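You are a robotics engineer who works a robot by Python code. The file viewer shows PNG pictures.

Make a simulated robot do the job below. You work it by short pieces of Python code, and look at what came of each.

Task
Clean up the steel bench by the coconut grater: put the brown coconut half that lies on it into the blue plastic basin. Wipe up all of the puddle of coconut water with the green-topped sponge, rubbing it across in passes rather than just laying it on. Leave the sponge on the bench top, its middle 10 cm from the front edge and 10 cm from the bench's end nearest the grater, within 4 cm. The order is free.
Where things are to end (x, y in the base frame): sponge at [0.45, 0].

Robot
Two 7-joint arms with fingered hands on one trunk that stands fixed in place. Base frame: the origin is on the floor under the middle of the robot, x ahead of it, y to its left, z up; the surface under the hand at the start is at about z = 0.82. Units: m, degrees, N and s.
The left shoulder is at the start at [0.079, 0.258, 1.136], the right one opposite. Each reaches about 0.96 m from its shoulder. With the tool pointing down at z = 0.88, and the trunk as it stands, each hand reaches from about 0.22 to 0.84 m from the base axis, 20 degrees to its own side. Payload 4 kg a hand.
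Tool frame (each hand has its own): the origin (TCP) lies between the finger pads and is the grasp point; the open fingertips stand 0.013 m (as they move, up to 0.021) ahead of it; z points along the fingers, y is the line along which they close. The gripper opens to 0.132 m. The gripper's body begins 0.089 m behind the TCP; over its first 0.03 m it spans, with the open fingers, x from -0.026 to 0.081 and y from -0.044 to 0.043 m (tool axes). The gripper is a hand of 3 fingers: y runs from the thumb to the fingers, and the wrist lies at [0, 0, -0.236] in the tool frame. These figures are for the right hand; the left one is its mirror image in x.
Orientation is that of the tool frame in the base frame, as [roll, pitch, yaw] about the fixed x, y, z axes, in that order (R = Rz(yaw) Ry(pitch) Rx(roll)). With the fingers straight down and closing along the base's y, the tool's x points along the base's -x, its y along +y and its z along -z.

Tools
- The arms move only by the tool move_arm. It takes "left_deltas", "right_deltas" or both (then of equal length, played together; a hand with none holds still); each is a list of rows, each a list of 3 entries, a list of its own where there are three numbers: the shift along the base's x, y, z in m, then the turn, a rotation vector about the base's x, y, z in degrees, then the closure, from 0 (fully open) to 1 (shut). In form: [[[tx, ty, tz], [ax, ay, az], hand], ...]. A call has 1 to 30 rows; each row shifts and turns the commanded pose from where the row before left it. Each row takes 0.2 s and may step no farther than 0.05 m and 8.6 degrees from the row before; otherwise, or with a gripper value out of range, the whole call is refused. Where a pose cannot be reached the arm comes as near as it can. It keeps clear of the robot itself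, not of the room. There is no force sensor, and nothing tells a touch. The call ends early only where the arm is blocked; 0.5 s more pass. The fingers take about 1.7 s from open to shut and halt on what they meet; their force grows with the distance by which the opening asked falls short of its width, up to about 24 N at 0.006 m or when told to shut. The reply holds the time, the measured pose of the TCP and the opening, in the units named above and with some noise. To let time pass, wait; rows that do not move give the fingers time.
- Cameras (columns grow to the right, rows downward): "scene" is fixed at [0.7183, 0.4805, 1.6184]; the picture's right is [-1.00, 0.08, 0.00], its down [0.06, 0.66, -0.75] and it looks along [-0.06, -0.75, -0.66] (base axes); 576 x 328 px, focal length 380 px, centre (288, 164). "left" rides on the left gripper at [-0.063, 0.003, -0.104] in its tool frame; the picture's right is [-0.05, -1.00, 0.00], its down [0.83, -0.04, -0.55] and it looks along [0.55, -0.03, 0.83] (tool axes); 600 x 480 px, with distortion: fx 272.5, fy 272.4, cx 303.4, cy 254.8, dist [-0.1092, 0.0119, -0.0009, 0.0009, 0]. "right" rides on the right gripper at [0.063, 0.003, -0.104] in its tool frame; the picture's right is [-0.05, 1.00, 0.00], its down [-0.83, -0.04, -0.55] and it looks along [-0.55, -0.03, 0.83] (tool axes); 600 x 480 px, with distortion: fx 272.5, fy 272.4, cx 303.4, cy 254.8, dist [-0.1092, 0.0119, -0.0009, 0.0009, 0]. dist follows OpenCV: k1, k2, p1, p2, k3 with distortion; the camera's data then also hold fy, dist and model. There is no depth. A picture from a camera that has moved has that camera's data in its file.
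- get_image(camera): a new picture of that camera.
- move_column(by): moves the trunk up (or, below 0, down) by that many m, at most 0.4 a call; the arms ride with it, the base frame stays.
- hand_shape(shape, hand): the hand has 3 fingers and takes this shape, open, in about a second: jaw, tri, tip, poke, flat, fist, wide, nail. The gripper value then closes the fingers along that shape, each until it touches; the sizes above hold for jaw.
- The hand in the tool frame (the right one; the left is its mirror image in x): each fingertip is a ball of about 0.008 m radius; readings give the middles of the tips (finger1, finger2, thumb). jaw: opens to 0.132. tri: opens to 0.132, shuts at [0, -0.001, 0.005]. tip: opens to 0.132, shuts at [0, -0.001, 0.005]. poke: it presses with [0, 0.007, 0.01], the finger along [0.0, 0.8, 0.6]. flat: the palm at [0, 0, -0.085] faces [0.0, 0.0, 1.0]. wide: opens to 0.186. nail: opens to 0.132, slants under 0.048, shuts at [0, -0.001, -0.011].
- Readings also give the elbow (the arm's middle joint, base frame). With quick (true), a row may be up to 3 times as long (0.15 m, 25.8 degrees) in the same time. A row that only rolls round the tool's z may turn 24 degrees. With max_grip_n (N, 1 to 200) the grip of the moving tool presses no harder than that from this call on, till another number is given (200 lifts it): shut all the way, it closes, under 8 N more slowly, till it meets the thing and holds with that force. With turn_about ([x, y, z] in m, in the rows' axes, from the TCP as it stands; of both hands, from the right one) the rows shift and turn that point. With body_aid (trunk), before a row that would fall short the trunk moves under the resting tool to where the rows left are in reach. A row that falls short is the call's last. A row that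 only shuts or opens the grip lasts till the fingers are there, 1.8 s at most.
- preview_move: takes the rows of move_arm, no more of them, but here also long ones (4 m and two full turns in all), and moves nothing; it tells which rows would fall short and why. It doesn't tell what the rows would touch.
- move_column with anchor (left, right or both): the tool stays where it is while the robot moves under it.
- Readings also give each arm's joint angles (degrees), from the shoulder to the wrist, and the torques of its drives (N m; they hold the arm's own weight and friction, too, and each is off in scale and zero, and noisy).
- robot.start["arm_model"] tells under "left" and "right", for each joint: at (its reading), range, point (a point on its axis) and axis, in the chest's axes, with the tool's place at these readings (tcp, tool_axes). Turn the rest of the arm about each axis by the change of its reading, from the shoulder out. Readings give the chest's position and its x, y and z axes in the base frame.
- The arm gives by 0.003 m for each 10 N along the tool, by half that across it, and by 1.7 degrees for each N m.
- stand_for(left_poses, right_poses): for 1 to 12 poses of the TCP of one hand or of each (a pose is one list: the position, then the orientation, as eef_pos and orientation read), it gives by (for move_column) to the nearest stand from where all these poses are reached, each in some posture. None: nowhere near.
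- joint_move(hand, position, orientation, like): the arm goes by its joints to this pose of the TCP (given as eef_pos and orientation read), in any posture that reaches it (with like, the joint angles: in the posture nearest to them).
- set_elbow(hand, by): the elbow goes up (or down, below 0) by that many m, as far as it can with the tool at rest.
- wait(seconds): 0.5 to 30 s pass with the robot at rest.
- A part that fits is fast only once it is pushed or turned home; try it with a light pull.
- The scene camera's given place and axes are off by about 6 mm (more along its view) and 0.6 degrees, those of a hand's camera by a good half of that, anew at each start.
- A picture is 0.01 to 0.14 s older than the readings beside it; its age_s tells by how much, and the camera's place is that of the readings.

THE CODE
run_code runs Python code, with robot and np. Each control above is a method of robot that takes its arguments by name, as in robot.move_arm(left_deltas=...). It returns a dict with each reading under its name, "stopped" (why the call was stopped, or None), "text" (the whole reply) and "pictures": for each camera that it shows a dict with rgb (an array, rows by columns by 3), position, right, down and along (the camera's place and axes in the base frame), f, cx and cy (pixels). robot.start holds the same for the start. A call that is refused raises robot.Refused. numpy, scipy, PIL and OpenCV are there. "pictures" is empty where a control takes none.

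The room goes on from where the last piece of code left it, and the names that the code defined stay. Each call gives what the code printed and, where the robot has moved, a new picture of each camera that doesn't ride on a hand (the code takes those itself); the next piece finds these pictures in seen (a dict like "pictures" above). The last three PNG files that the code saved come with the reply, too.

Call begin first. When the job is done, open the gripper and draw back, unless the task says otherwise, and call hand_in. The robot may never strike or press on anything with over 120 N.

Request:
begin()

```text
The code runs in /workdir/runs/start0.
clock: 0.0
left_eef_pos: [0.4882, 0.0396, 1.1986]
left_orientation: [179.9, -0.1, -179.9]
left_finger_gap: 0.1319
left_shape: jaw
left_fingertips: [[-0.0114, 0.0742, 0.005], [0.0121, 0.0737, 0.0053], [0.0007, -0.0747, 0.0044]]
left_joint angles: [124.9, 22.3, -75.4, 80.7, -71.2, 115.2, -24.6]
left_joint torques: [21.07, 1.32, 8.66, -0.89, 0.24, -0.05, 0.02]
left_elbow: [0.3764, 0.3575, 1.2705]
right_eef_pos: [0.4934, -0.4738, 1.1864]
right_orientation: [-180.0, 0.2, 180.0]
right_finger_gap: 0.1321
right_shape: jaw
right_fingertips: [[0.0121, 0.0731, 0.005], [-0.0118, 0.0743, 0.0047], [0.0005, -0.0756, 0.004]]
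right_joint angles: [10.8, 134.9, 2.1, 84.3, -45.3, 94.0, 87.5]
right_joint torques: [11.85, 14.2, 7.28, -6.89, 0.89, 0.15, 0.03]
right_elbow: [0.1152, -0.4948, 1.373]
trunk travel left (down, up): [-0.175, 0.287]
chest position: [0.045, -0.0015, 1.1428]
chest axes: [[0.9771, 0.0007, -0.2129], [-0.0004, 1.0, 0.0014], [0.2129, -0.0013, 0.9771]]
at 0 s; pictures: scene
```

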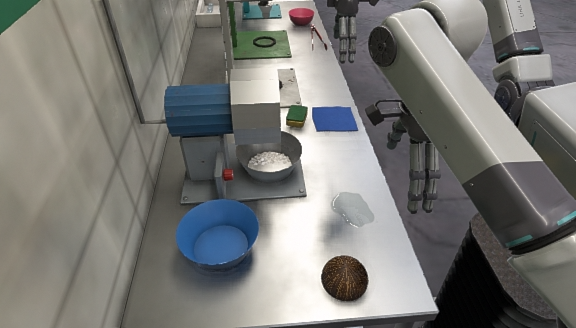

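```python
from PIL import Image
import cv2, json
print(robot.start.keys())
print(robot.start['arm_model'])
P={}
for c in ['scene','left','right']:
    r=robot.get_image(camera=c)
    p=r['pictures'][c]
    P[c]=p
    print(c,{k:v for k,v in p.items() if k!='rgb'})
    im=Image.fromarray(p['rgb'].astype(np.uint8))
    s=3 if c=='scene' else 2
    im.resize((im.width*s,im.height*s),Image.LANCZOS).save(c+'.png')
```

```text
dict_keys(['stopped', 'text', 'clock', 'left_eef_pos', 'left_orientation', 'left_finger_gap', 'left_shape', 'left_fingertips', 'left_joint angles', 'left_joint torques', 'left_elbow', 'right_eef_pos', 'right_orientation', 'right_finger_gap', 'right_shape', 'right_fingertips', 'right_joint angles', 'right_joint torques', 'right_elbow', 'trunk travel left (down, up)', 'chest position', 'chest axes', 'pictures', 'arm_model'])
{'left': {'at': [124.86, 22.32, -75.43, 80.71, -71.24, 115.2, -24.61], 'range': [[-66.0, 170.0], [-23.0, 147.0], [-147.0, 147.0], [2.0, 144.0], [-164.0, 164.0], [-115.0, 115.0], [-172.0, 172.0]], 'point': [[0.0351, 0.1862, -0.0001], [0.0351, 0.2598, -0.0002], [0.1122, 0.2985, 0.054], [0.2971, 0.3607, 0.1935], [0.3527, 0.2792, 0.2673], [0.3648, 0.044, 0.3809], [0.3767, 0.0439, 0.3272]], 'axis': [[-0.0003, -1.0, 0.0014], [-0.575, 0.0013, 0.8181], [-0.7569, -0.3803, -0.5314], [0.6346, -0.234, -0.7365], [-0.2759, 0.8216, -0.4988], [0.8876, 0.4169, 0.1957], [-0.2161, 0.0018, 0.9764]], 'slides': [False, False, False, False, False, False, False], 'tcp': [0.4159, 0.0436, 0.1501], 'tool_axes': [[-0.9764, -0.0004, -0.2161], [0.0, 1.0, -0.0019], [0.2161, -0.0018, -0.9764]]}, 'right': {'at': [10.81, 134.86, 2.09, 84.31, -45.34, 94.04, 87.47], 'range': [[-66.0, 170.0], [-23.0, 147.0], [-147.0, 147.0], [2.0, 144.0], [-164.0, 164.0], [-115.0, 115.0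], [-172.0, 172.0]], 'point': [[0.035, -0.183, 0.0004], [0.035, -0.2566, 0.0005], [0.0212, -0.3287, 0.0712], [0.0197, -0.4962, 0.2428], [0.1265, -0.5238, 0.2978], [0.3719, -0.47, 0.3703], [0.3838, -0.4701, 0.3166]], 'axis': [[-0.0003, -1.0, 0.0014], [-0.9815, 0.0, -0.1917], [-0.1354, -0.7079, 0.6932], [-0.1713, 0.7059, 0.6873], [0.9576, -0.0447, 0.2846], [0.0443, 0.999, 0.0077], [0.2165, -0.002, -0.9763]], 'slides': [False, False, False, False, False, False, False], 'tcp': [0.4231, -0.4705, 0.1396], 'tool_axes': [[-0.9763, 0.0008, -0.2165], [0.0012, 1.0, -0.0018], [0.2165, -0.002, -0.9763]]}}
scene {'position': array([0.7183, 0.4805, 1.6184]), 'right': array([-0.9964,  0.0843,  0.    ]), 'down': array([ 0.0557,  0.6583, -0.7507]), 'along': array([-0.0633, -0.748 , -0.6607]), 'f': 380.3, 'cx': 288.0, 'cy': 164.0, 'age_s': 0.099}
left {'position': array([0.5511, 0.044 , 1.3026]), 'right': array([ 5.080e-02, -9.987e-01, -6.000e-04]), 'down': array([-0.8311, -0.0426,  0.5545]), 'along': array([-0.5538, -0.0277, -0.8321]), 'f': 272.5, 'cx': 303.4, 'cy': 254.8, 'fy': 272.4, 'dist': array([-0.1092,  0.0119, -0.0009,  0.0009,  0.    ]), 'model': 'radial', 'age_s': 0.044}
right {'position': array([ 0.4302, -0.4708,  1.2889]), 'right': array([ 5.130e-02,  9.987e-01, -4.000e-04]), 'down': array([ 0.8302, -0.0424,  0.5559]), 'along': array([ 0.5552, -0.0289, -0.8312]), 'f': 272.5, 'cx': 303.4, 'cy': 254.8, 'fy': 272.4, 'dist': array([-0.1092,  0.0119, -0.0009,  0.0009,  0.    ]), 'model': 'radial', 'age_s': 0.038}
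at 0 s; pictures: scene.png, left.png, right.png
```

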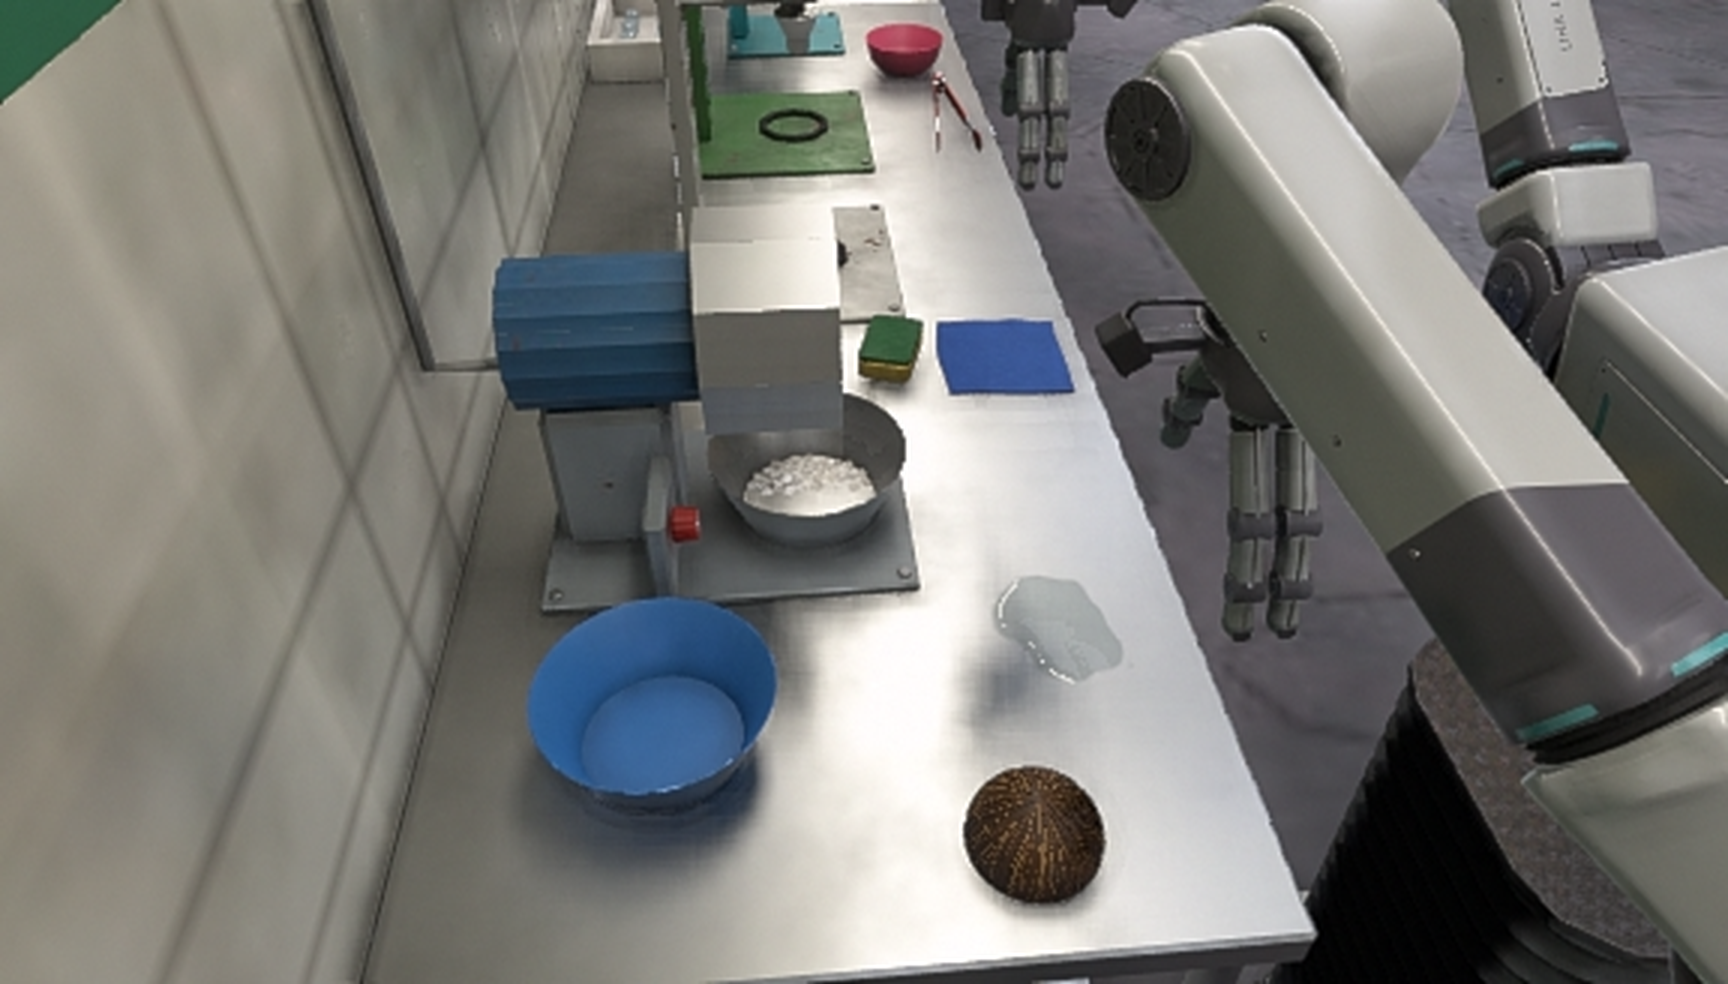

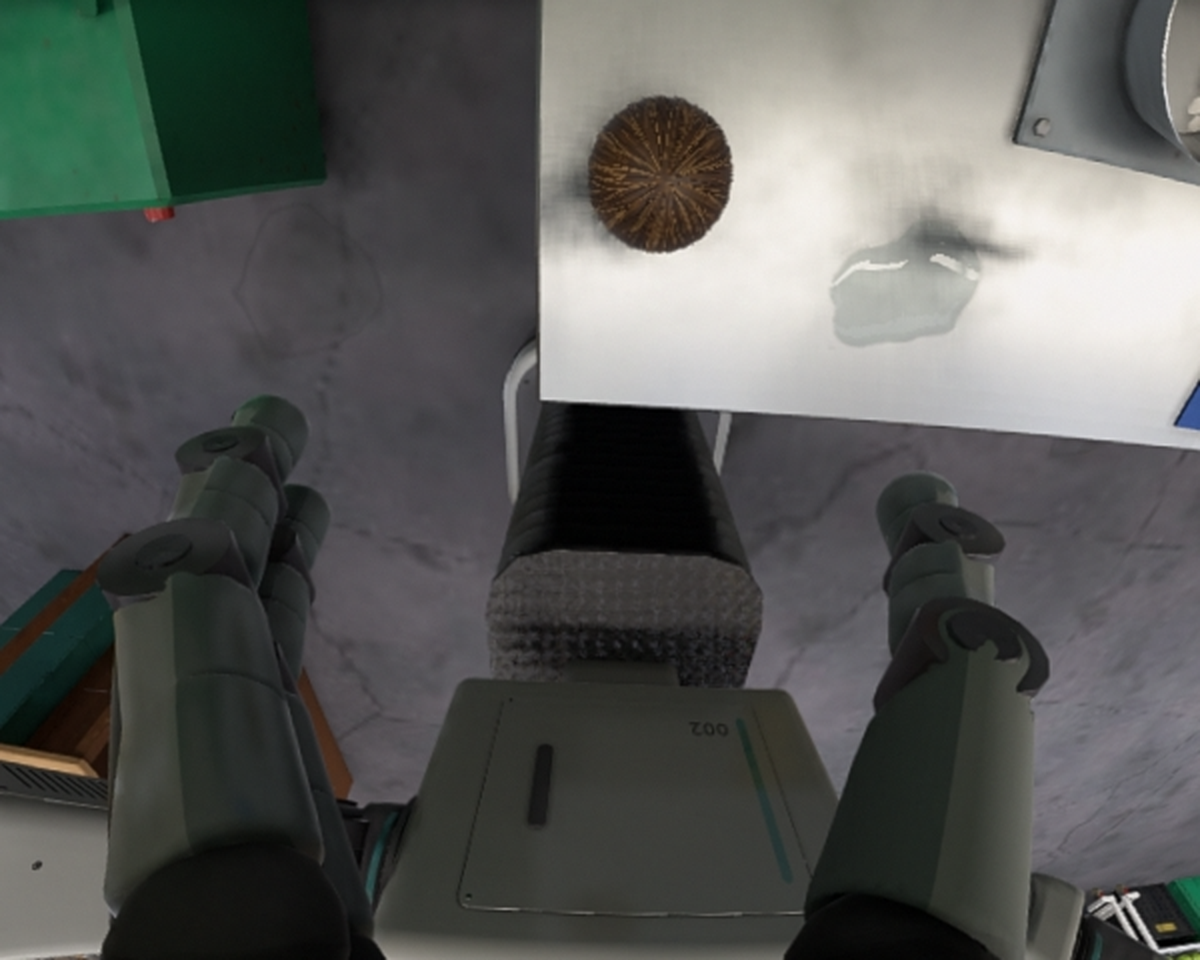

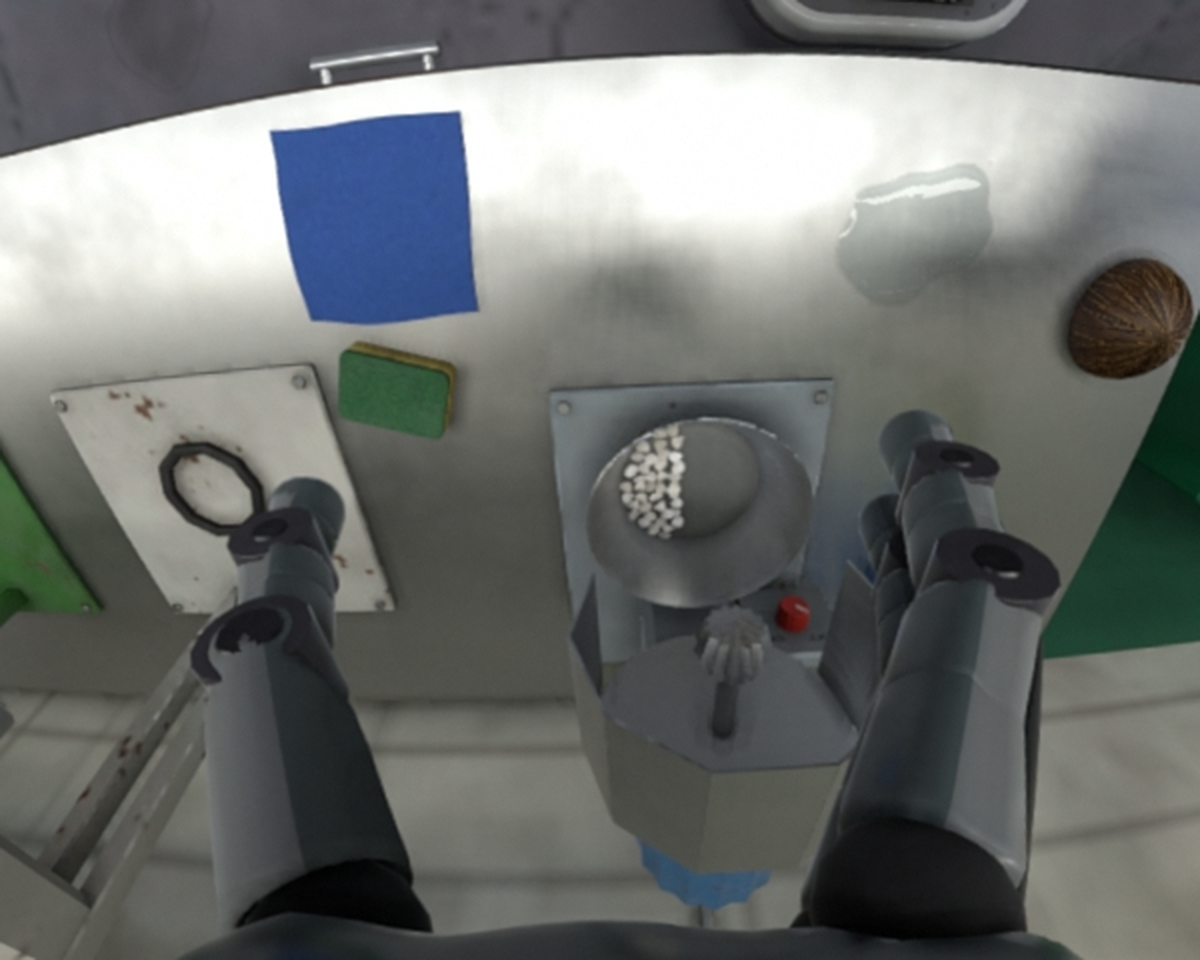

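```python
from scipy.spatial.transform import Rotation as Rot
def K(p): return np.array([[p['f'],0,p['cx']],[0,p.get('fy',p['f']),p['cy']],[0,0,1.]])
def D(p): return np.array(p.get('dist',np.zeros(5)),float)
def Rc(p): return np.stack([p['right'],p['down'],p['along']],1)
def ray(p,u,v):
    n=cv2.undistortPointsIter(np.array([[[u,v]]],float),K(p),D(p),None,None,(3,100,1e-9))[0,0]
    d=Rc(p)@np.array([n[0],n[1],1.]); return d/np.linalg.norm(d)
def onz(p,u,v,z=0.82):
    d=ray(p,u,v); o=np.array(p['position']); return o+d*(z-o[2])/d[2]
def proj(p,X):
    X=np.atleast_2d(X).astype(float)
    Xc=(X-np.array(p['position']))@Rc(p)
    uv,_=cv2.projectPoints(Xc,np.zeros(3),np.zeros(3),K(p),D(p)); return uv[:,0]
def tri(obs):
    A=np.zeros((3,3));b=np.zeros(3)
    for p,u,v in obs:
        d=ray(p,u,v);M=np.eye(3)-np.outer(d,d);A+=M;b+=M@np.array(p['position'])
    X=np.linalg.solve(A,b)
    return X,[np.round(proj(p,X)[0]-[u,v],1) for p,u,v in obs]
def ortho(p,x0,x1,y0,y1,z=0.82,res=0.001,name=None,grid=0.05):
    xs=np.arange(x1,x0,-res); ys=np.arange(y1,y0,-res)
    Xg,Yg=np.meshgrid(xs,ys,indexing='ij')
    pts=np.stack([Xg.ravel(),Yg.ravel(),np.full(Xg.size,z)],1)
    Xc=(pts-np.array(p['position']))@Rc(p)
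    x=Xc[:,0]/Xc[:,2];y=Xc[:,1]/Xc[:,2];r2=x*x+y*y;k=D(p)
    f=1+k[0]*r2+k[1]*r2*r2
    xd=x*f+2*k[2]*x*y+k[3]*(r2+2*x*x); yd=y*f+k[2]*(r2+2*y*y)+2*k[3]*x*y
    u=xd*p['f']+p['cx'];v=yd*p.get('fy',p['f'])+p['cy']
    u[Xc[:,2]<=0]=-10
    im=cv2.remap(p['rgb'].astype(np.uint8),u.reshape(Xg.shape).astype(np.float32),v.reshape(Xg.shape).astype(np.float32),cv2.INTER_CUBIC)
    im=np.ascontiguousarray(im)
    if grid:
        for gx in np.arange(np.ceil(x0/grid),np.floor(x1/grid)+1)*grid:
            r=int(round((x1-gx)/res)); cv2.line(im,(0,r),(12,r),(255,0,0),1); cv2.putText(im,'%.2f'%gx,(14,r+4),0,0.4,(255,0,0),1)
            for gy in np.arange(np.ceil(y0/grid),np.floor(y1/grid)+1)*grid:
                c=int(round((y1-gy)/res)); cv2.circle(im,(c,r),1,(255,0,0),-1)
        for gy in np.arange(np.ceil(y0/grid),np.floor(y1/grid)+1)*grid:
            c=int(round((y1-gy)/res)); cv2.line(im,(c,0),(c,12),(255,0,0),1); cv2.putText(im,'%.2f'%gy,(c-16,24),0,0.4,(255,0,0),1)
    if name: Image.fromarray(im).save(name)
    return im
np.set_printoptions(precision=4,suppress=True)
S,L,R=P['scene'],P['left'],P['right']
print('plate corner',tri([(S,919/3,588/3),(L,1014/2,142/2),(R,834/2,378/2)]))
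print('bench corner',tri([(S,1314/3,932/3),(L,541/2,400/2)]))
print('coconut apex',tri([(S,1037/3,803/3),(L,668/2,178/2),(R,1152/2,329/2)]))
print('cloth corner',tri([(S,1074/3,391/3),(L,1176/2,425/2),(R,461/2,111/2)]))
print('cloth corner2',tri([(S,950/3,393/3),(R,479/2,311/2)]))
ortho(S,0.3,1.0,-0.9,0.2,name='o1.png');ortho(L,0.3,1.0,-0.9,0.2,name='o2.png');ortho(R,0.3,1.0,-0.9,0.2,name='o3.png');
```

```text
plate corner (array([ 0.6024, -0.2752,  0.8261]), [array([-0.4, -0.5]), array([ 1. , -2.7]), array([ 0.8, -2.9])])
bench corner (array([0.3541, 0.0956, 0.8251]), [array([ 0.5, -0.1]), array([ 0.1, -0.6])])
coconut apex (array([ 0.5469, -0.003 ,  0.8627]), [array([-0.9,  0.8]), array([ 2.6, -2.3]), array([ 2.7, -2.9])])
cloth corner (array([ 0.3836, -0.5717,  0.831 ]), [array([ 0.1, -0.7]), array([ 0.7, -3.2]), array([ 0.4, -4.9])])
cloth corner2 (array([ 0.5309, -0.5813,  0.8285]), [array([-0.8, -0.4]), array([ 0.5, -1.9])])
at 0 s; pictures: o1.png, o2.png, o3.png
```

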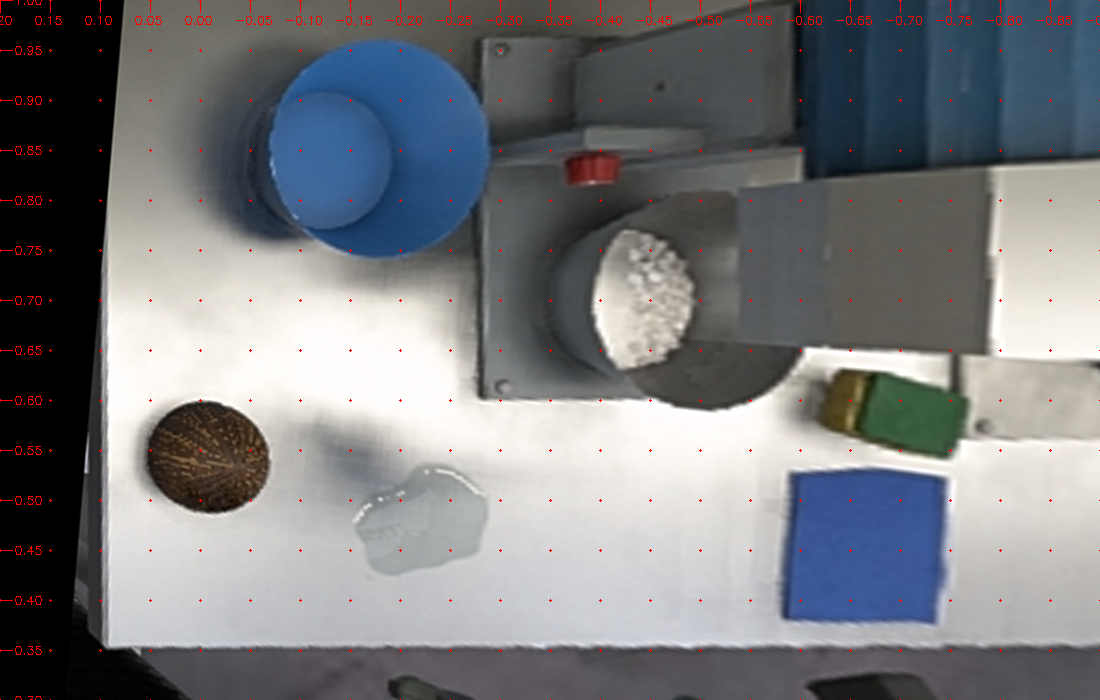

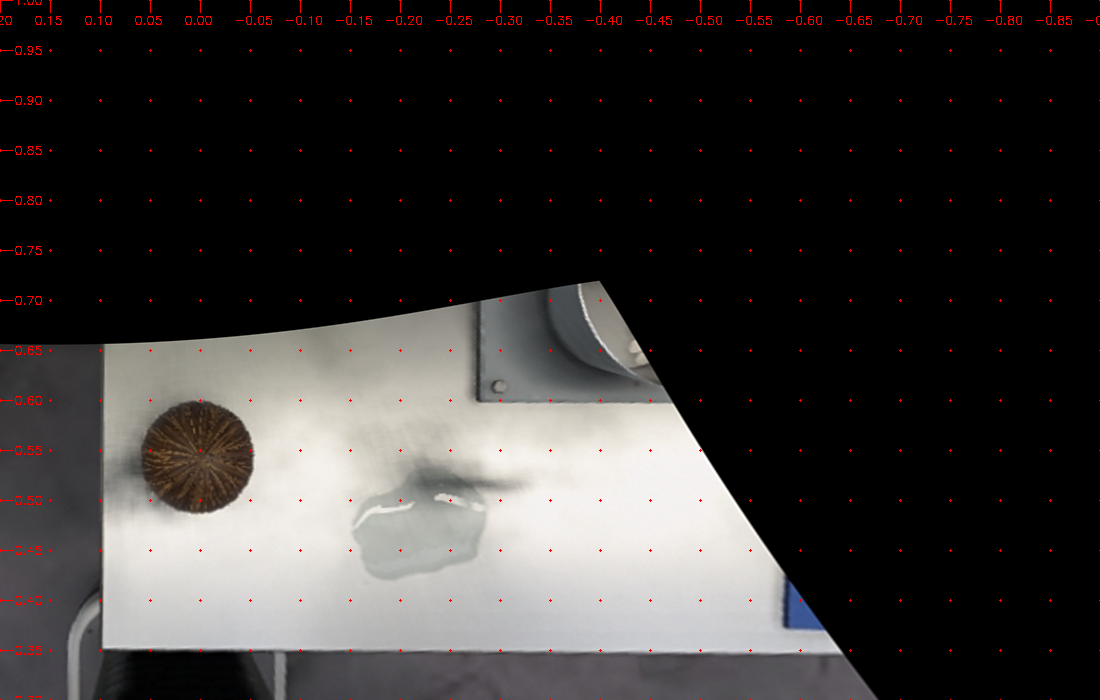

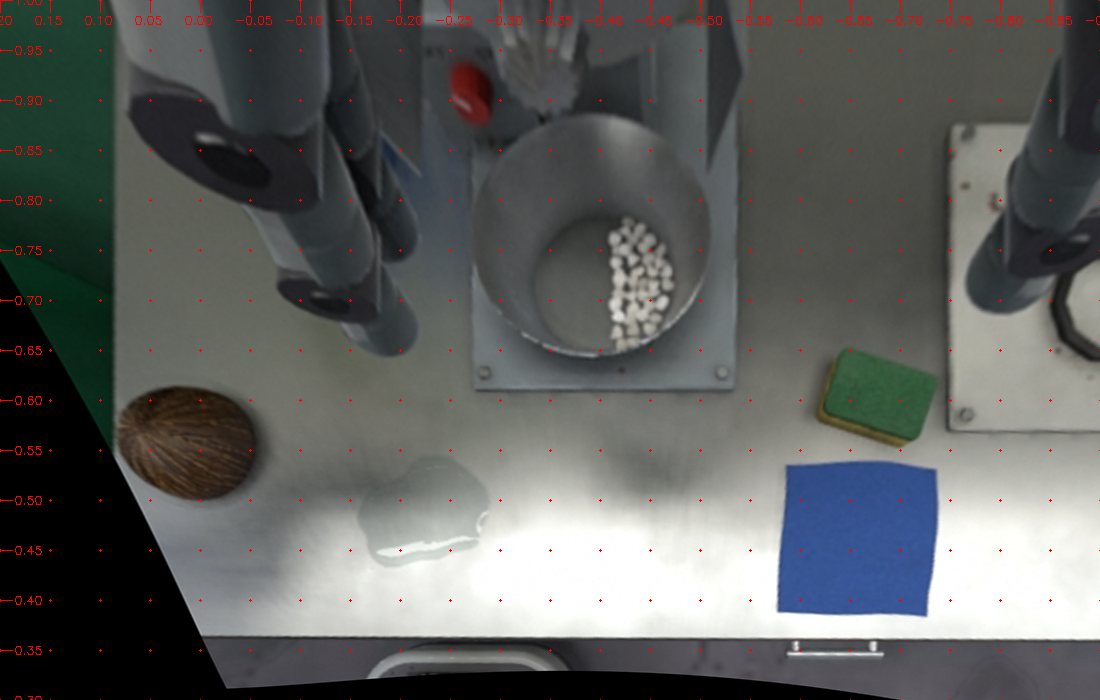

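```python
st=dict(robot.start)
GR={'left':0.,'right':0.}
def upd(r):
    global st
    st.update({k:v for k,v in r.items() if k!='pictures'}); return r
def Rm(e): return Rot.from_euler('xyz',e,degrees=True)
def pos(h): return np.array(st[h+'_eef_pos'],float)
def ori(h): return Rm(st[h+'_orientation'])
def rows_to(p0,R0,p1,R1,g,step=0.035,astep=7,n=None):
    dp=np.array(p1)-p0; rv=(R1*R0.inv()).as_rotvec(degrees=True)
    if n is None: n=int(max(1,np.ceil(np.linalg.norm(dp)/step),np.ceil(np.linalg.norm(rv)/astep)))
    return [[list(map(float,dp/n)),list(map(float,rv/n)),float(g)] for _ in range(n)]
def show(h):
    print(h,'pos',pos(h),'ori',st[h+'_orientation'],'gap',st[h+'_finger_gap'],'stopped',st['stopped'],'\n  q',st[h+'_joint angles'],'elbow',st[h+'_elbow'],'\n  tau',st[h+'_joint torques'])
def play(h,rows,**kw):
    for i in range(0,len(rows),30):
        r=upd(robot.move_arm(**{h+'_deltas':rows[i:i+30]},**kw))
        GR[h]=rows[i:i+30][-1][2]
        if r['stopped']: print('STOPPED',r['stopped']); break
    return r
def go(h,p=None,R=None,g=None,step=0.035,astep=7,quiet=False,**kw):
    p=pos(h) if p is None else np.array(p,float); R=ori(h) if R is None else R; g=GR[h] if g is None else g
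    r=play(h,rows_to(pos(h),ori(h),p,R,g,step,astep),**kw)
    if not quiet: show(h)
    return r
def pic(c,name=None,s=2):
    r=upd(robot.get_image(camera=c)); p=r['pictures'][c]
    if c!='scene': p['tcp']=pos(c);p['R']=ori(c)
    if name:
        im=Image.fromarray(p['rgb'].astype(np.uint8)); im.resize((im.width*s,im.height*s),Image.LANCZOS).save(name)
    return p
def down(yaw=0,tilt=0,tilt_dir=0):
    R=Rot.from_euler('z',yaw,degrees=True)*Rm([180,0,180])
    ax=np.array([np.sin(np.radians(tilt_dir)),-np.cos(np.radians(tilt_dir)),0])
    return Rot.from_rotvec(ax*tilt,degrees=True)*R
def eul(R): return list(map(float,R.as_euler('xyz',degrees=True)))
def circ(pts):
    pts=np.array(pts)[:,:2];A=np.c_[2*pts,np.ones(len(pts))];s=np.linalg.lstsq(A,(pts**2).sum(1),rcond=None)[0]
    r=np.sqrt(s[2]+s[0]**2+s[1]**2);return s[:2],r,np.abs(np.linalg.norm(pts-s[:2],axis=1)-r).max()
rim=[(528,703),(560,640),(660,598),(745,620),(778,680),(750,750),(640,797),(560,765)]
bot=[(582,745),(610,695),(665,677),(720,692),(744,735)]
print('bottom',circ([onz(S,u/3,v/3,0.824) for u,v in bot]))
for z in [0.88,0.89,0.90,0.91]: print(z,circ([onz(S,u/3,v/3,z) for u,v in rim]))
for h in ['left','right']:
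  for t in [0,15,30]:
    ps=[[0.544,0.002,0.835]+eul(down()),[0.83,-0.12,0.85]+eul(down(0,t)),[0.83,-0.12,0.98]+eul(down(0,t))]
    r=robot.stand_for(**{h+'_poses':ps}); print(h,t,r['text'] if isinstance(r,dict) and 'text' in r else r)
```

```text
bottom (array([ 0.839 , -0.1181]), np.float64(0.06805200589518738), np.float64(0.0019095760876728513))
0.88 (array([ 0.8385, -0.1275]), np.float64(0.10147736505160912), np.float64(0.0035157606549156423))
0.89 (array([ 0.8369, -0.1192]), np.float64(0.10010307787593037), np.float64(0.003468147428270882))
0.9 (array([ 0.8353, -0.111 ]), np.float64(0.09872879070026473), np.float64(0.0034205342016399437))
0.91 (array([ 0.8336, -0.1028]), np.float64(0.0973545035245891), np.float64(0.0033729209749985556))
left 0 by: None
left 15 by: None
left 30 by: None
right 0 by: None
right 15 by: None
right 30 by: 0.0
at 0 s; pictures: scene
```

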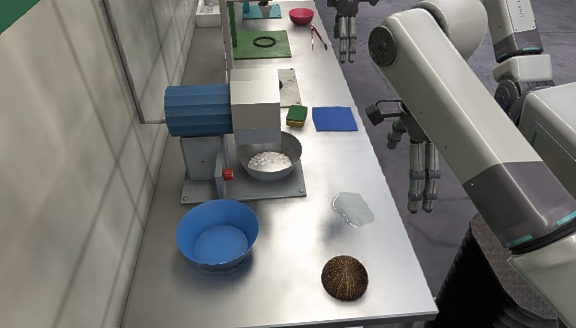

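```python
Rl=down(90,25,-90)
print(Rl.as_matrix())
rows=rows_to(pos('left'),ori('left'),[0.52,0.20,1.10],Rl,0)
print(robot.preview_move(left_deltas=rows)['text'])
for t in [18,20,22,25]:
  for td in [0,10]:
    ps=[[0.83,-0.12,0.85]+eul(down(td,t,td)),[0.83,-0.12,0.96]+eul(down(td,t,td))]
    r=robot.stand_for(right_poses=ps); print(t,td,r['text'])
```

```text
[[-0.     -1.     -0.    ]
 [-0.9063  0.     -0.4226]
 [ 0.4226  0.     -0.9063]]
every row is in reach
left fingertips at the last pose, as now bent (base frame): [[0.445, 0.211, 1.092], [0.445, 0.19, 1.102], [0.594, 0.201, 1.098]]
18 0 by: -0.1
18 10 by: -0.1
20 0 by: -0.1
20 10 by: -0.1
22 0 by: -0.1
22 10 by: -0.1
25 0 by: -0.1
25 10 by: -0.1
at 0 s; pictures: scene
```

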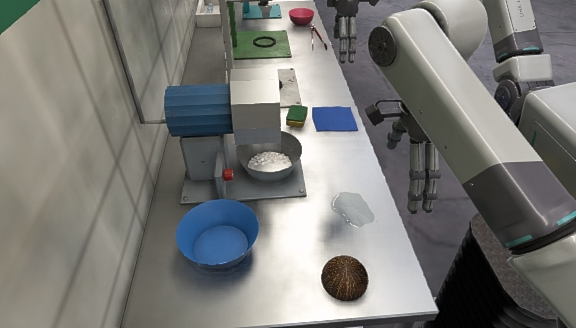

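```python
go('left',[0.52,0.20,1.10],Rl)
L2=pic('left','l.png')
```

```text
left pos [0.5186 0.2019 1.1037] ori [-179.8, -24.8, -90.1] gap 0.1319 stopped None 
  q [123.4, 62.1, -93.0, 98.9, -58.3, 88.2, 40.0] elbow [0.2517, 0.5432, 1.2025] 
  tau [18.6, -3.04, 9.44, 0.13, 0.66, -0.2, 0.06]
at 4 s; pictures: scene, l.png
```

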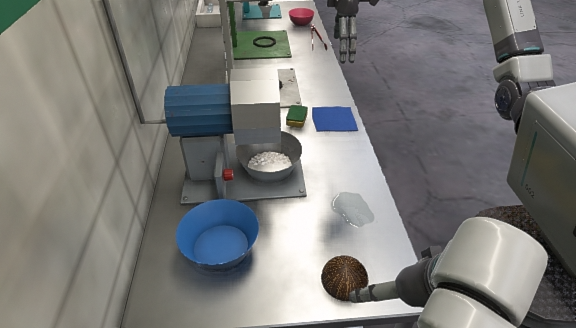

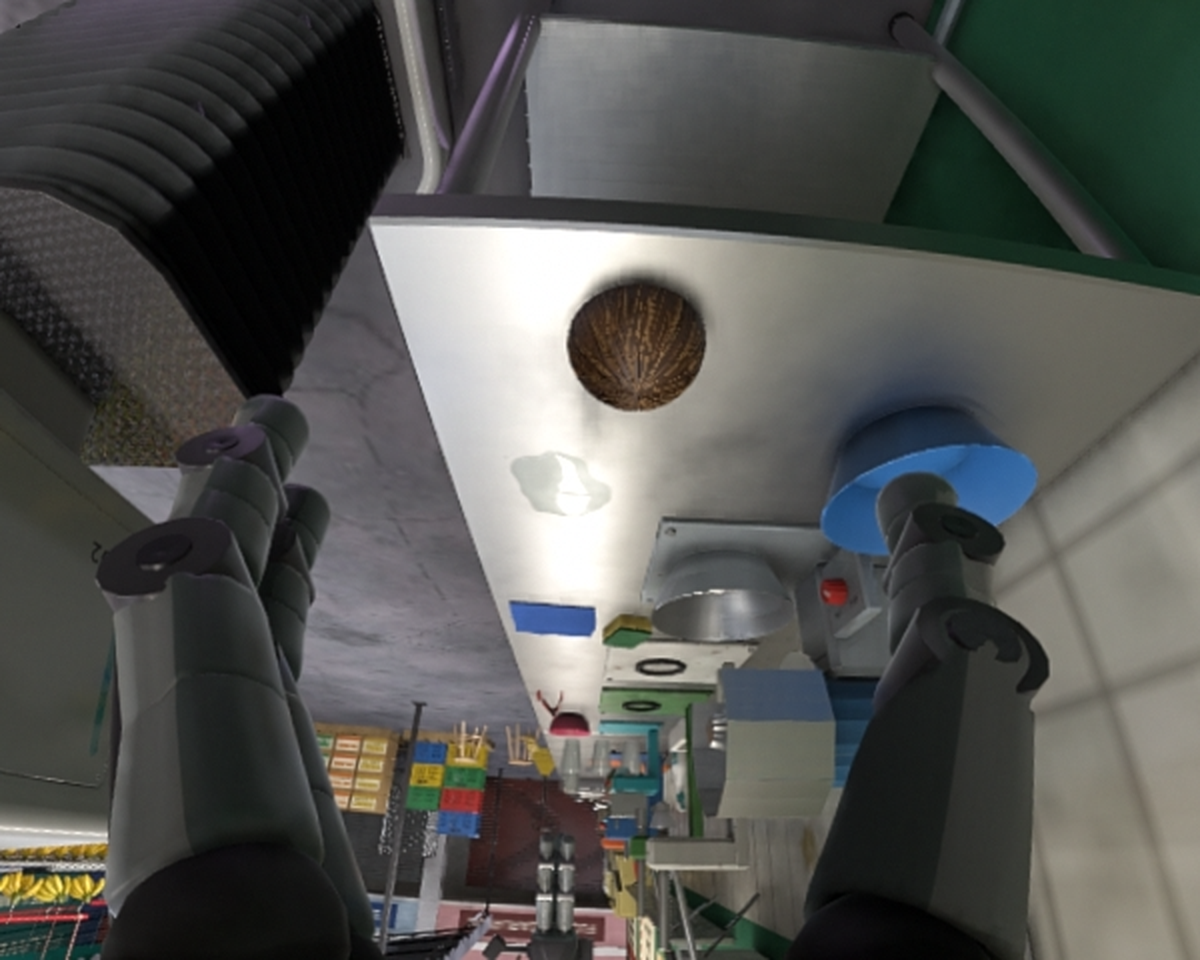

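```python
b=onz(L,326/2,178/2,0.0);print('bin bottom',b)
for z in [0.6,0.7,0.8,0.9]: print(z,onz(L,172/2,205/2,z))
print('bench corner',tri([(L,541/2,400/2),(L2,370/2,224/2)]))
print('plate corner',tri([(L,1014/2,142/2),(L2,663/2,520/2)]))
print('bolt',tri([(L,1042/2,127/2),(L2,671/2,532/2)]))
print('apex',tri([(L,668/2,178/2),(L2,636/2,390/2)]))
print('hood low front left',tri([(S,842/3,428/3),(L2,720/2,670/2),(R,849/2,562/2)]))
print('hood top front left',tri([(S,839/3,308/3),(L2,719/2,760/2)]))
print('hood top',tri([(S,836/3,240/3),(L2,721/2,818/2),(R,714/2,770/2)]))
print('red knob',tri([(S,688/3,523/3),(L2,832/2,592/2),(R,793/2,614/2)]))
```

```text
bin bottom [0.5116 0.6505 0.    ]
0.6 [0.5063 0.58   0.6   ]
0.7 [0.5127 0.5037 0.7   ]
0.8 [0.519  0.4274 0.8   ]
0.9 [0.5254 0.3511 0.9   ]
bench corner (array([0.3533, 0.0958, 0.8231]), [array([ 0.1, -0.6]), array([-0.8,  0.1])])
plate corner (array([ 0.6006, -0.272 ,  0.8297]), [array([ 0.3, -1.8]), array([-1.1,  0.1])])
bolt (array([ 0.613 , -0.2868,  0.8378]), [array([ 0.3, -1.3]), array([-0.7,  0. ])])
apex (array([0.5443, 0.0022, 0.8798]), [array([ 0. , -0.3]), array([-0.2,  0. ])])
hood low front left (array([ 0.6718, -0.3133,  0.9999]), [array([-0.4, -1.7]), array([ 0.9, -1. ]), array([ 1.3, -2.3])])
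hood top front left (array([ 0.6695, -0.3474,  1.0965]), [array([0., 0.]), array([0., 0.])])
hood top (array([ 0.6778, -0.4205,  1.1422]), [array([-4.3, -7.3]), array([-3.2, -5.8]), array([11. , -5.5])])
red knob (array([ 0.8178, -0.3046,  0.9035]), [array([-1. , -1.2]), array([-0. , -0.4]), array([ 0.8, -1.6])])
at 4 s; pictures: none, as the robot has not moved
```

```python
Rl=down(90,45,-90)
rows=rows_to(pos('left'),ori('left'),[0.52,0.24,0.94],Rl,0)
t=robot.preview_move(left_deltas=rows)['text'];print(t)
if 'every row' in t:
    go('left',[0.52,0.24,0.94],Rl)
L3=pic('left','l.png')
rows=rows_to(pos('right'),ori('right'),[0.50,-0.2,1.10],down(0,5),0)+rows_to(np.array([0.50,-0.2,1.10]),down(0,5),[0.544,0.002,1.0],down(0,10),0)
print(robot.preview_move(right_deltas=rows)['text'])
```

```text
every row is in reach
left fingertips at the last pose, as now bent (base frame): [[0.447, 0.245, 0.926], [0.447, 0.229, 0.943], [0.596, 0.238, 0.935]]
left pos [0.5193 0.2413 0.9389] ori [179.6, -44.9, -89.9] gap 0.1319 stopped None 
  q [98.0, 77.1, -95.9, 102.2, -48.5, 65.6, 11.7] elbow [0.1835, 0.5802, 1.1264] 
  tau [15.14, 0.69, 10.02, 2.33, 0.56, -0.15, 0.16]
right hand would fall short: row 14, 15, 16 (row 14: joint 2 at its end (1 is at the shoulder); short by 0.017 m and 0.0 degrees; another posture of the arm reaches the last pose; with body_aid the robot looks for a place from which the rows are in reach)
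right fingertips at the last pose, as now bent (base frame): [[0.532, 0.076, 0.994], [0.556, 0.076, 0.998], [0.544, -0.073, 0.997]]
at 6 s; pictures: scene, l.png
```

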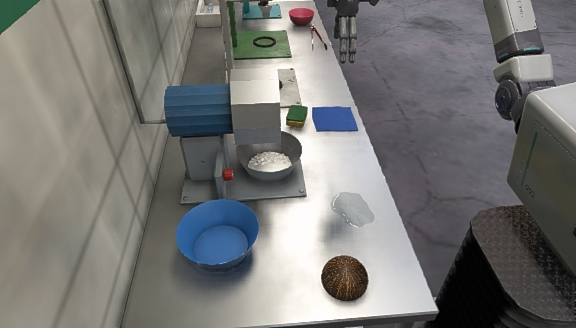

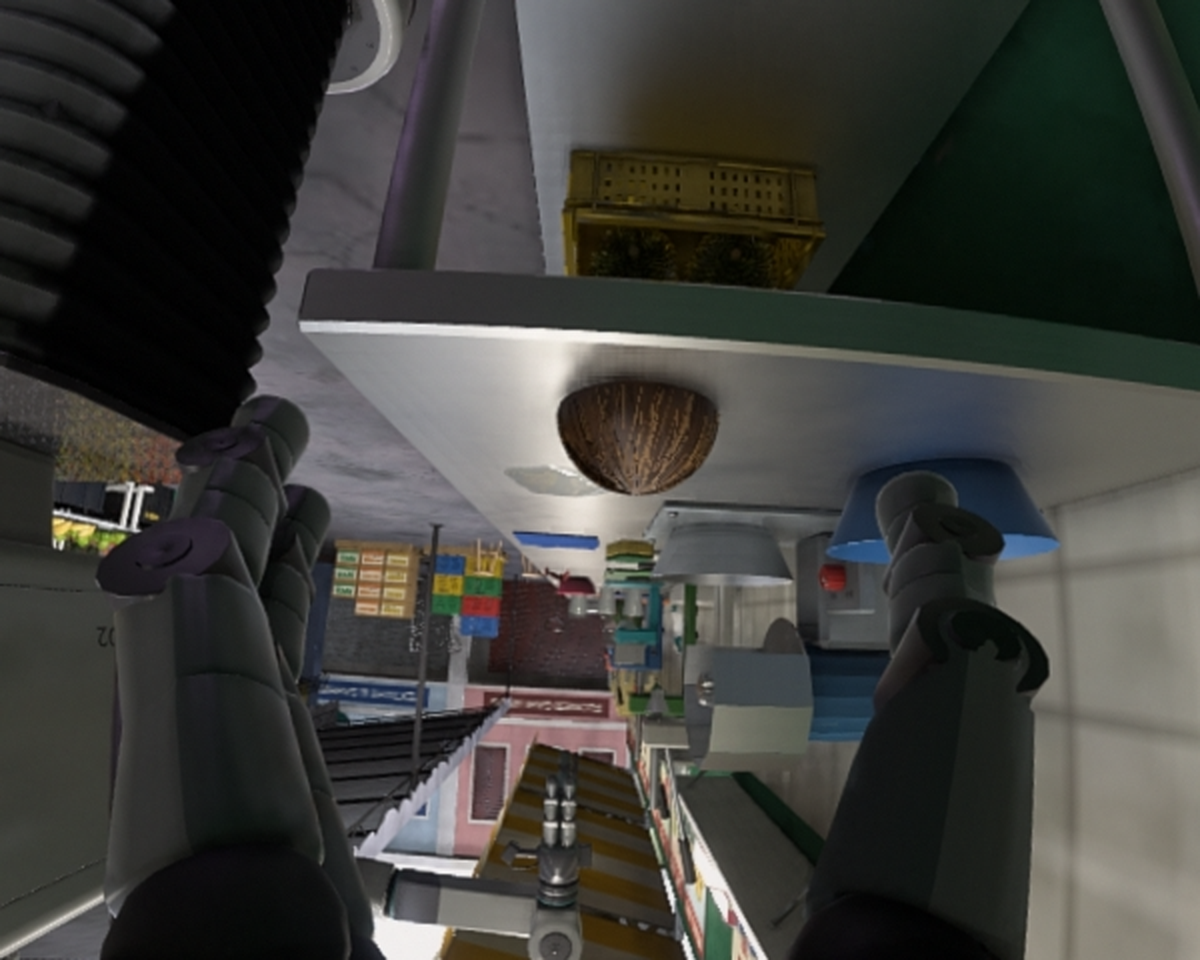

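```python
from scipy.optimize import least_squares
AM=robot.start['arm_model']
def fk(h,q,chest=None):
    m=AM[h]; T=np.eye(4); pts=[]
    for i in range(7):
        a=np.array(m['axis'][i]);a/=np.linalg.norm(a);p=np.array(m['point'][i])
        pts.append(T[:3,:3]@p+T[:3,3])
        Ri=Rot.from_rotvec(a*np.radians(q[i]-m['at'][i])).as_matrix()
        Ti=np.eye(4);Ti[:3,:3]=Ri;Ti[:3,3]=p-Ri@p;T=T@Ti
    C=np.array(st['chest axes']).T;c=np.array(st['chest position'])
    p=c+C@(T[:3,:3]@np.array(m['tcp'])+T[:3,3]);Rr=C@T[:3,:3]@np.array(m['tool_axes']).T
    return p,Rot.from_matrix(Rr),[c+C@x for x in pts]
print(fk('left',st['left_joint angles'])[0],eul(fk('left',st['left_joint angles'])[1]),pos('left'))
def ik(h,p,R,q0,w=0.002):
    lo,hi=np.array(AM[h]['range']).T
    q0=np.clip(q0,lo+1,hi-1)
    def f(q):
        pp,RR,_=fk(h,q); return np.r_[(pp-p)*100,(RR*R.inv()).as_rotvec()*20,(q-q0)*w]
    s=least_squares(f,q0,bounds=(lo,hi),max_nfev=60); return s.x,np.linalg.norm(s.fun[:6])
rng=np.random.default_rng(0)
lo,hi=np.array(AM['right']['range']).T
for nm,p,R_ in [('coco',[0.544,0,0.84],down(0,12)),('basin',[0.83,-0.12,0.87],down(0,28)),('sponge',[0.59,-0.66,0.85],down(75)),('puddle',[0.48,-0.22,0.85],down(75))]:
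    print(nm)
    for k in range(7):
        q,e=ik('right',np.array(p),R_,rng.uniform(lo,hi)*0.6+0.2*(lo+hi))
        if e<0.3: print('  ',np.round(q),round(e,2),fk('right',q)[2][3])
print('corner',tri([(L,541/2,400/2),(L2,370/2,224/2),(L3,301/2,331/2)]))
print('apex',tri([(L,668/2,178/2),(L2,636/2,390/2),(L3,635/2,491/2)]))
```

```text
[0.5151 0.2426 0.9404] [179.93949650597452, -44.97577164521015, -90.0032772973077] [0.5193 0.2413 0.9389]
coco
   [ 123.   15. -122.   93.  -82.   60.  163.] 0.01 [ 0.3968 -0.3194  1.2391]
   [  54.    8.  -40.   99. -153.  115.  136.] 0.01 [ 0.3206 -0.2865  0.8991]
   [  60.   13.  -47.   97. -144.  111.  142.] 0.0 [ 0.3401 -0.3104  0.9257]
   [  54.    8.  -40.   99. -153.  115.  136.] 0.0 [ 0.3206 -0.2865  0.8992]
basin
   [ 71.   6. -45.  63.  26. -83. -54.] 0.0 [ 0.3814 -0.2696  0.9821]
   [ 70.   3. -40.  62.  21. -84. -57.] 0.0 [ 0.378  -0.2556  0.9751]
   [ 72.   7. -47.  63.  27. -83. -53.] 0.0 [ 0.3824 -0.2739  0.9846]
   [ 101.   17.  -96.   46. -101.   61.  124.] 0.0 [ 0.4112 -0.3267  1.128 ]
   [ 105.   16. -105.   46.  -94.   58.  124.] 0.0 [ 0.412  -0.3233  1.1435]
   [  76.   10.  -36.   52. -152.   80.  111.] 0.0 [ 0.3929 -0.297   1.013 ]
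sponge
   [ 85.   7.  77.  70. 111.  98. -59.] 0.0 [ 0.3979 -0.3297  1.0449]
   [113.   9. 112.  71.  71.  72. -60.] 0.0 [ 0.404  -0.3398  1.1898]
   [  60.   29.   16.   60.    6. -114.  166.] 0.0 [ 0.3164 -0.427   0.9627]
   [ -52.  115.   43.   71.  109.  -72. -167.] 0.01 [ 0.2347 -0.5548  1.1892]
   [ 115.   66. -124.   48.  -71.   78.   -7.] 0.0 [ 0.237  -0.5575  1.1566]
   [-43. 137. -16.  57. -11.  59. -24.] 0.0 [ 0.2923 -0.4952  1.2519]
   [118.  12. 117.  70.  63.  68. -58.] 0.0 [ 0.3962 -0.3528  1.2114]
puddle
   [ 108.   58. -104.  111.  -90.   80.   67.] 0.01 [ 0.281  -0.5301  1.1505]
   [-31. 145.  21. 112. -59.  47.  57.] 0.0 [ 0.294  -0.4393  1.3266]
   [  51.   46.  -35.  112. -117.  112.   59.] 0.0 [ 0.253  -0.4898  0.96  ]
corner (array([0.353 , 0.0959, 0.8229]), [array([ 0. , -0.5]), array([-1.,  0.]), array([ 0.5, -0. ])])
apex (array([0.5444, 0.0026, 0.8811]), [array([-0.2, -0.4]), array([-0.1,  0.5]), array([-0.2, -0.3])])
at 6 s; pictures: none, as the robot has not moved
```

```python
q0=np.array(st['right_joint angles'])
tp=np.array([0.45,-0.30,1.12])
q1,e=ik('right',tp,down(0,10),np.array([110,55,-105,105,-85,80,140.]));print(q1,e)
for s in np.linspace(0,1,11):
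    p,R_,pts=fk('right',q0+(q1-q0)*s);print(round(s,1),p,R_.as_matrix()[:,2],'elbow',pts[3])
```

```text
[132.1425  71.7837 -89.2428 112.9855 -76.0136 105.6259 133.2066] 0.0003128263610664881
0.0 [ 0.487  -0.4708  1.1891] [ 0.0031 -0.0004 -1.    ] elbow [ 0.1149 -0.4964  1.3763]
0.1 [ 0.4477 -0.5125  1.1809] [ 0.0398  0.0636 -0.9972] elbow [ 0.0694 -0.5245  1.3476]
0.2 [ 0.4191 -0.5332  1.1591] [ 0.0679  0.1414 -0.9876] elbow [ 0.0378 -0.5484  1.3087]
0.3 [ 0.4046 -0.5339  1.1314] [ 0.0849  0.2208 -0.9716] elbow [ 0.0226 -0.5678  1.2649]
0.4 [ 0.4035 -0.5172  1.1056] [ 0.0888  0.2888 -0.9532] elbow [ 0.0239 -0.5824  1.2221]
0.5 [ 0.412  -0.487   1.0873] [ 0.0811  0.3336 -0.9392] elbow [ 0.0401 -0.5921  1.1858]
0.6 [ 0.4248 -0.4479  1.0791] [ 0.068   0.3452 -0.9361] elbow [ 0.0679 -0.5967  1.1604]
0.7 [ 0.4372 -0.4051  1.0806] [ 0.0603  0.3176 -0.9463] elbow [ 0.1027 -0.5965  1.1493]
0.8 [ 0.4459 -0.3633  1.0897] [ 0.0701  0.2487 -0.966 ] elbow [ 0.139  -0.5917  1.1537]
0.9 [ 0.45   -0.3272  1.1035] [ 0.107   0.1407 -0.9843] elbow [ 0.1714 -0.5825  1.1733]
1.0 [ 0.45 -0.3   1.12] [ 0.1736  0.     -0.9848] elbow [ 0.195  -0.5693  1.2057]
at 6 s; pictures: none, as the robot has not moved
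```

```python
r=upd(robot.joint_move(hand='right',position=[0.45,-0.30,1.12],orientation=eul(down(0,10)),like=[125,66,-92,113,-80,100,133]))
show('right'); print(st['chest position'],st['trunk travel left (down, up)'])
R2=pic('right','r.png')
a=rows_to(pos('right'),ori('right'),[0.544,0.002,0.98],down(0,12),0,n=1)
b=rows_to(np.array([0.544,0.002,0.98]),down(0,12),[0.544,0.002,0.84],down(0,12),0,n=1)
c=rows_to(np.array([0.544,0.002,0.84]),down(0,12),[0.544,0.002,0.95],down(0,12),0,n=1)
d=rows_to(np.array([0.544,0.002,0.95]),down(0,12),[0.83,-0.118,0.95],down(0,28),0,n=1)
e=rows_to(np.array([0.83,-0.118,0.95]),down(0,28),[0.835,-0.118,0.85],down(0,28),0,n=1)
print(robot.preview_move(right_deltas=a+b+c+d+e)['text'])
```

```text
right pos [ 0.451  -0.3     1.1158] ori [179.9, 9.8, 180.0] gap 0.1321 stopped None 
  q [121.7, 71.8, -78.3, 114.0, -78.2, 108.0, 134.5] elbow [0.2047, -0.5686, 1.192] 
  tau [15.99, -3.0, 11.88, -3.69, 0.93, -0.07, 0.03]
[0.0421, 0.0002, 1.1477] [-0.183, 0.278]
every row is in reach
right fingertips at the last pose, as now bent (base frame): [[0.826, -0.044, 0.844], [0.847, -0.044, 0.855], [0.836, -0.193, 0.851]]
at 11 s; pictures: scene, r.png
```

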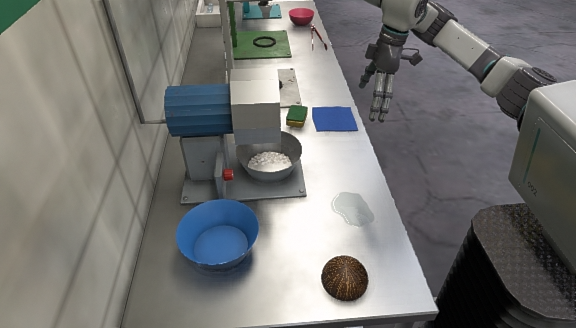

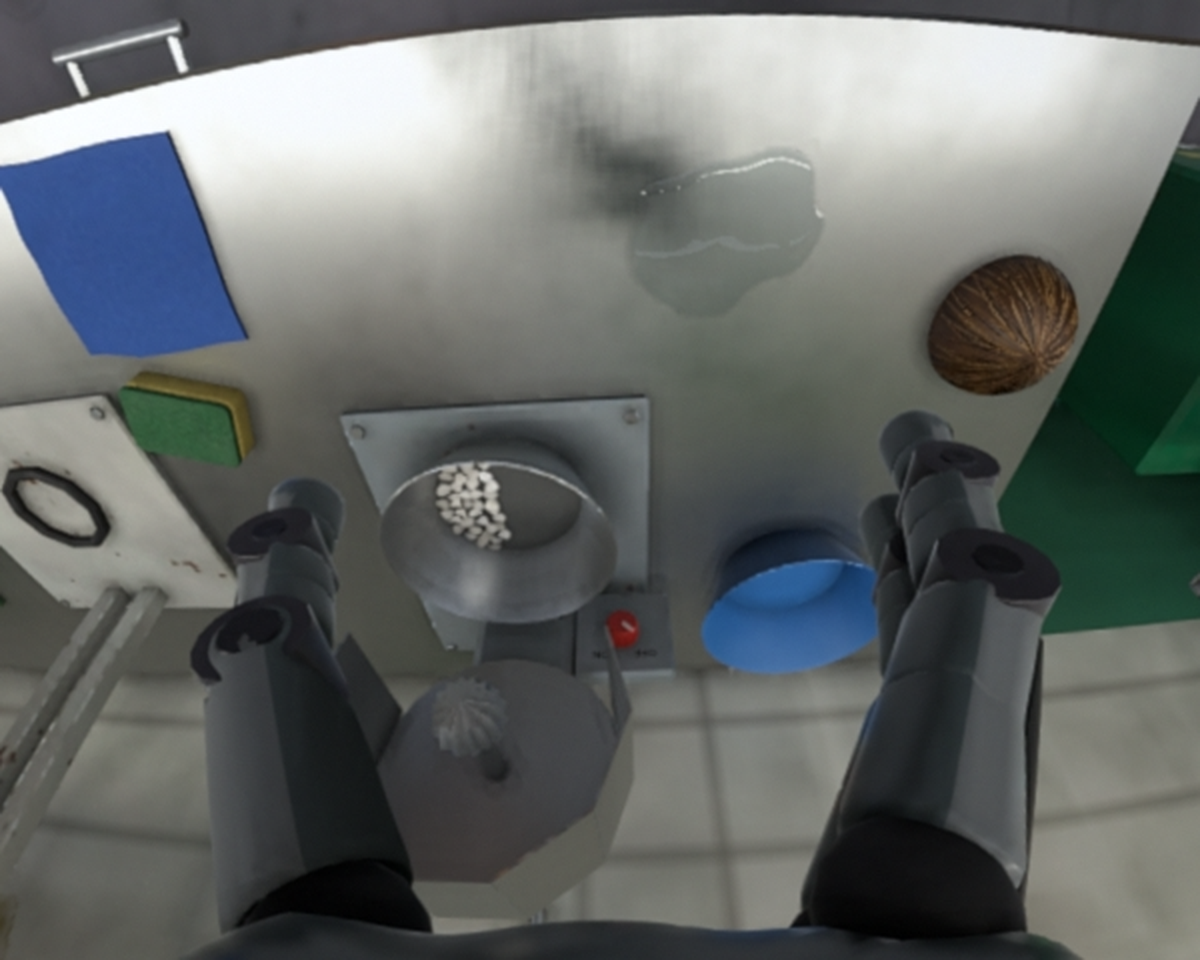

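```python
go('right',[0.53,-0.002,0.99],down(0,12))
R3=pic('right','r.png'); L4=pic('left','l.png')
```

```text
right pos [0.5284 0.0015 0.9933] ori [-179.7, 12.2, -179.9] gap 0.1321 stopped None 
  q [114.2, 23.6, -88.6, 95.9, -90.3, 91.4, 162.3] elbow [0.399, -0.3652, 1.2034] 
  tau [21.19, 1.85, 10.09, -2.97, 0.74, -0.03, -0.05]
at 15 s; pictures: scene, r.png, l.png
```

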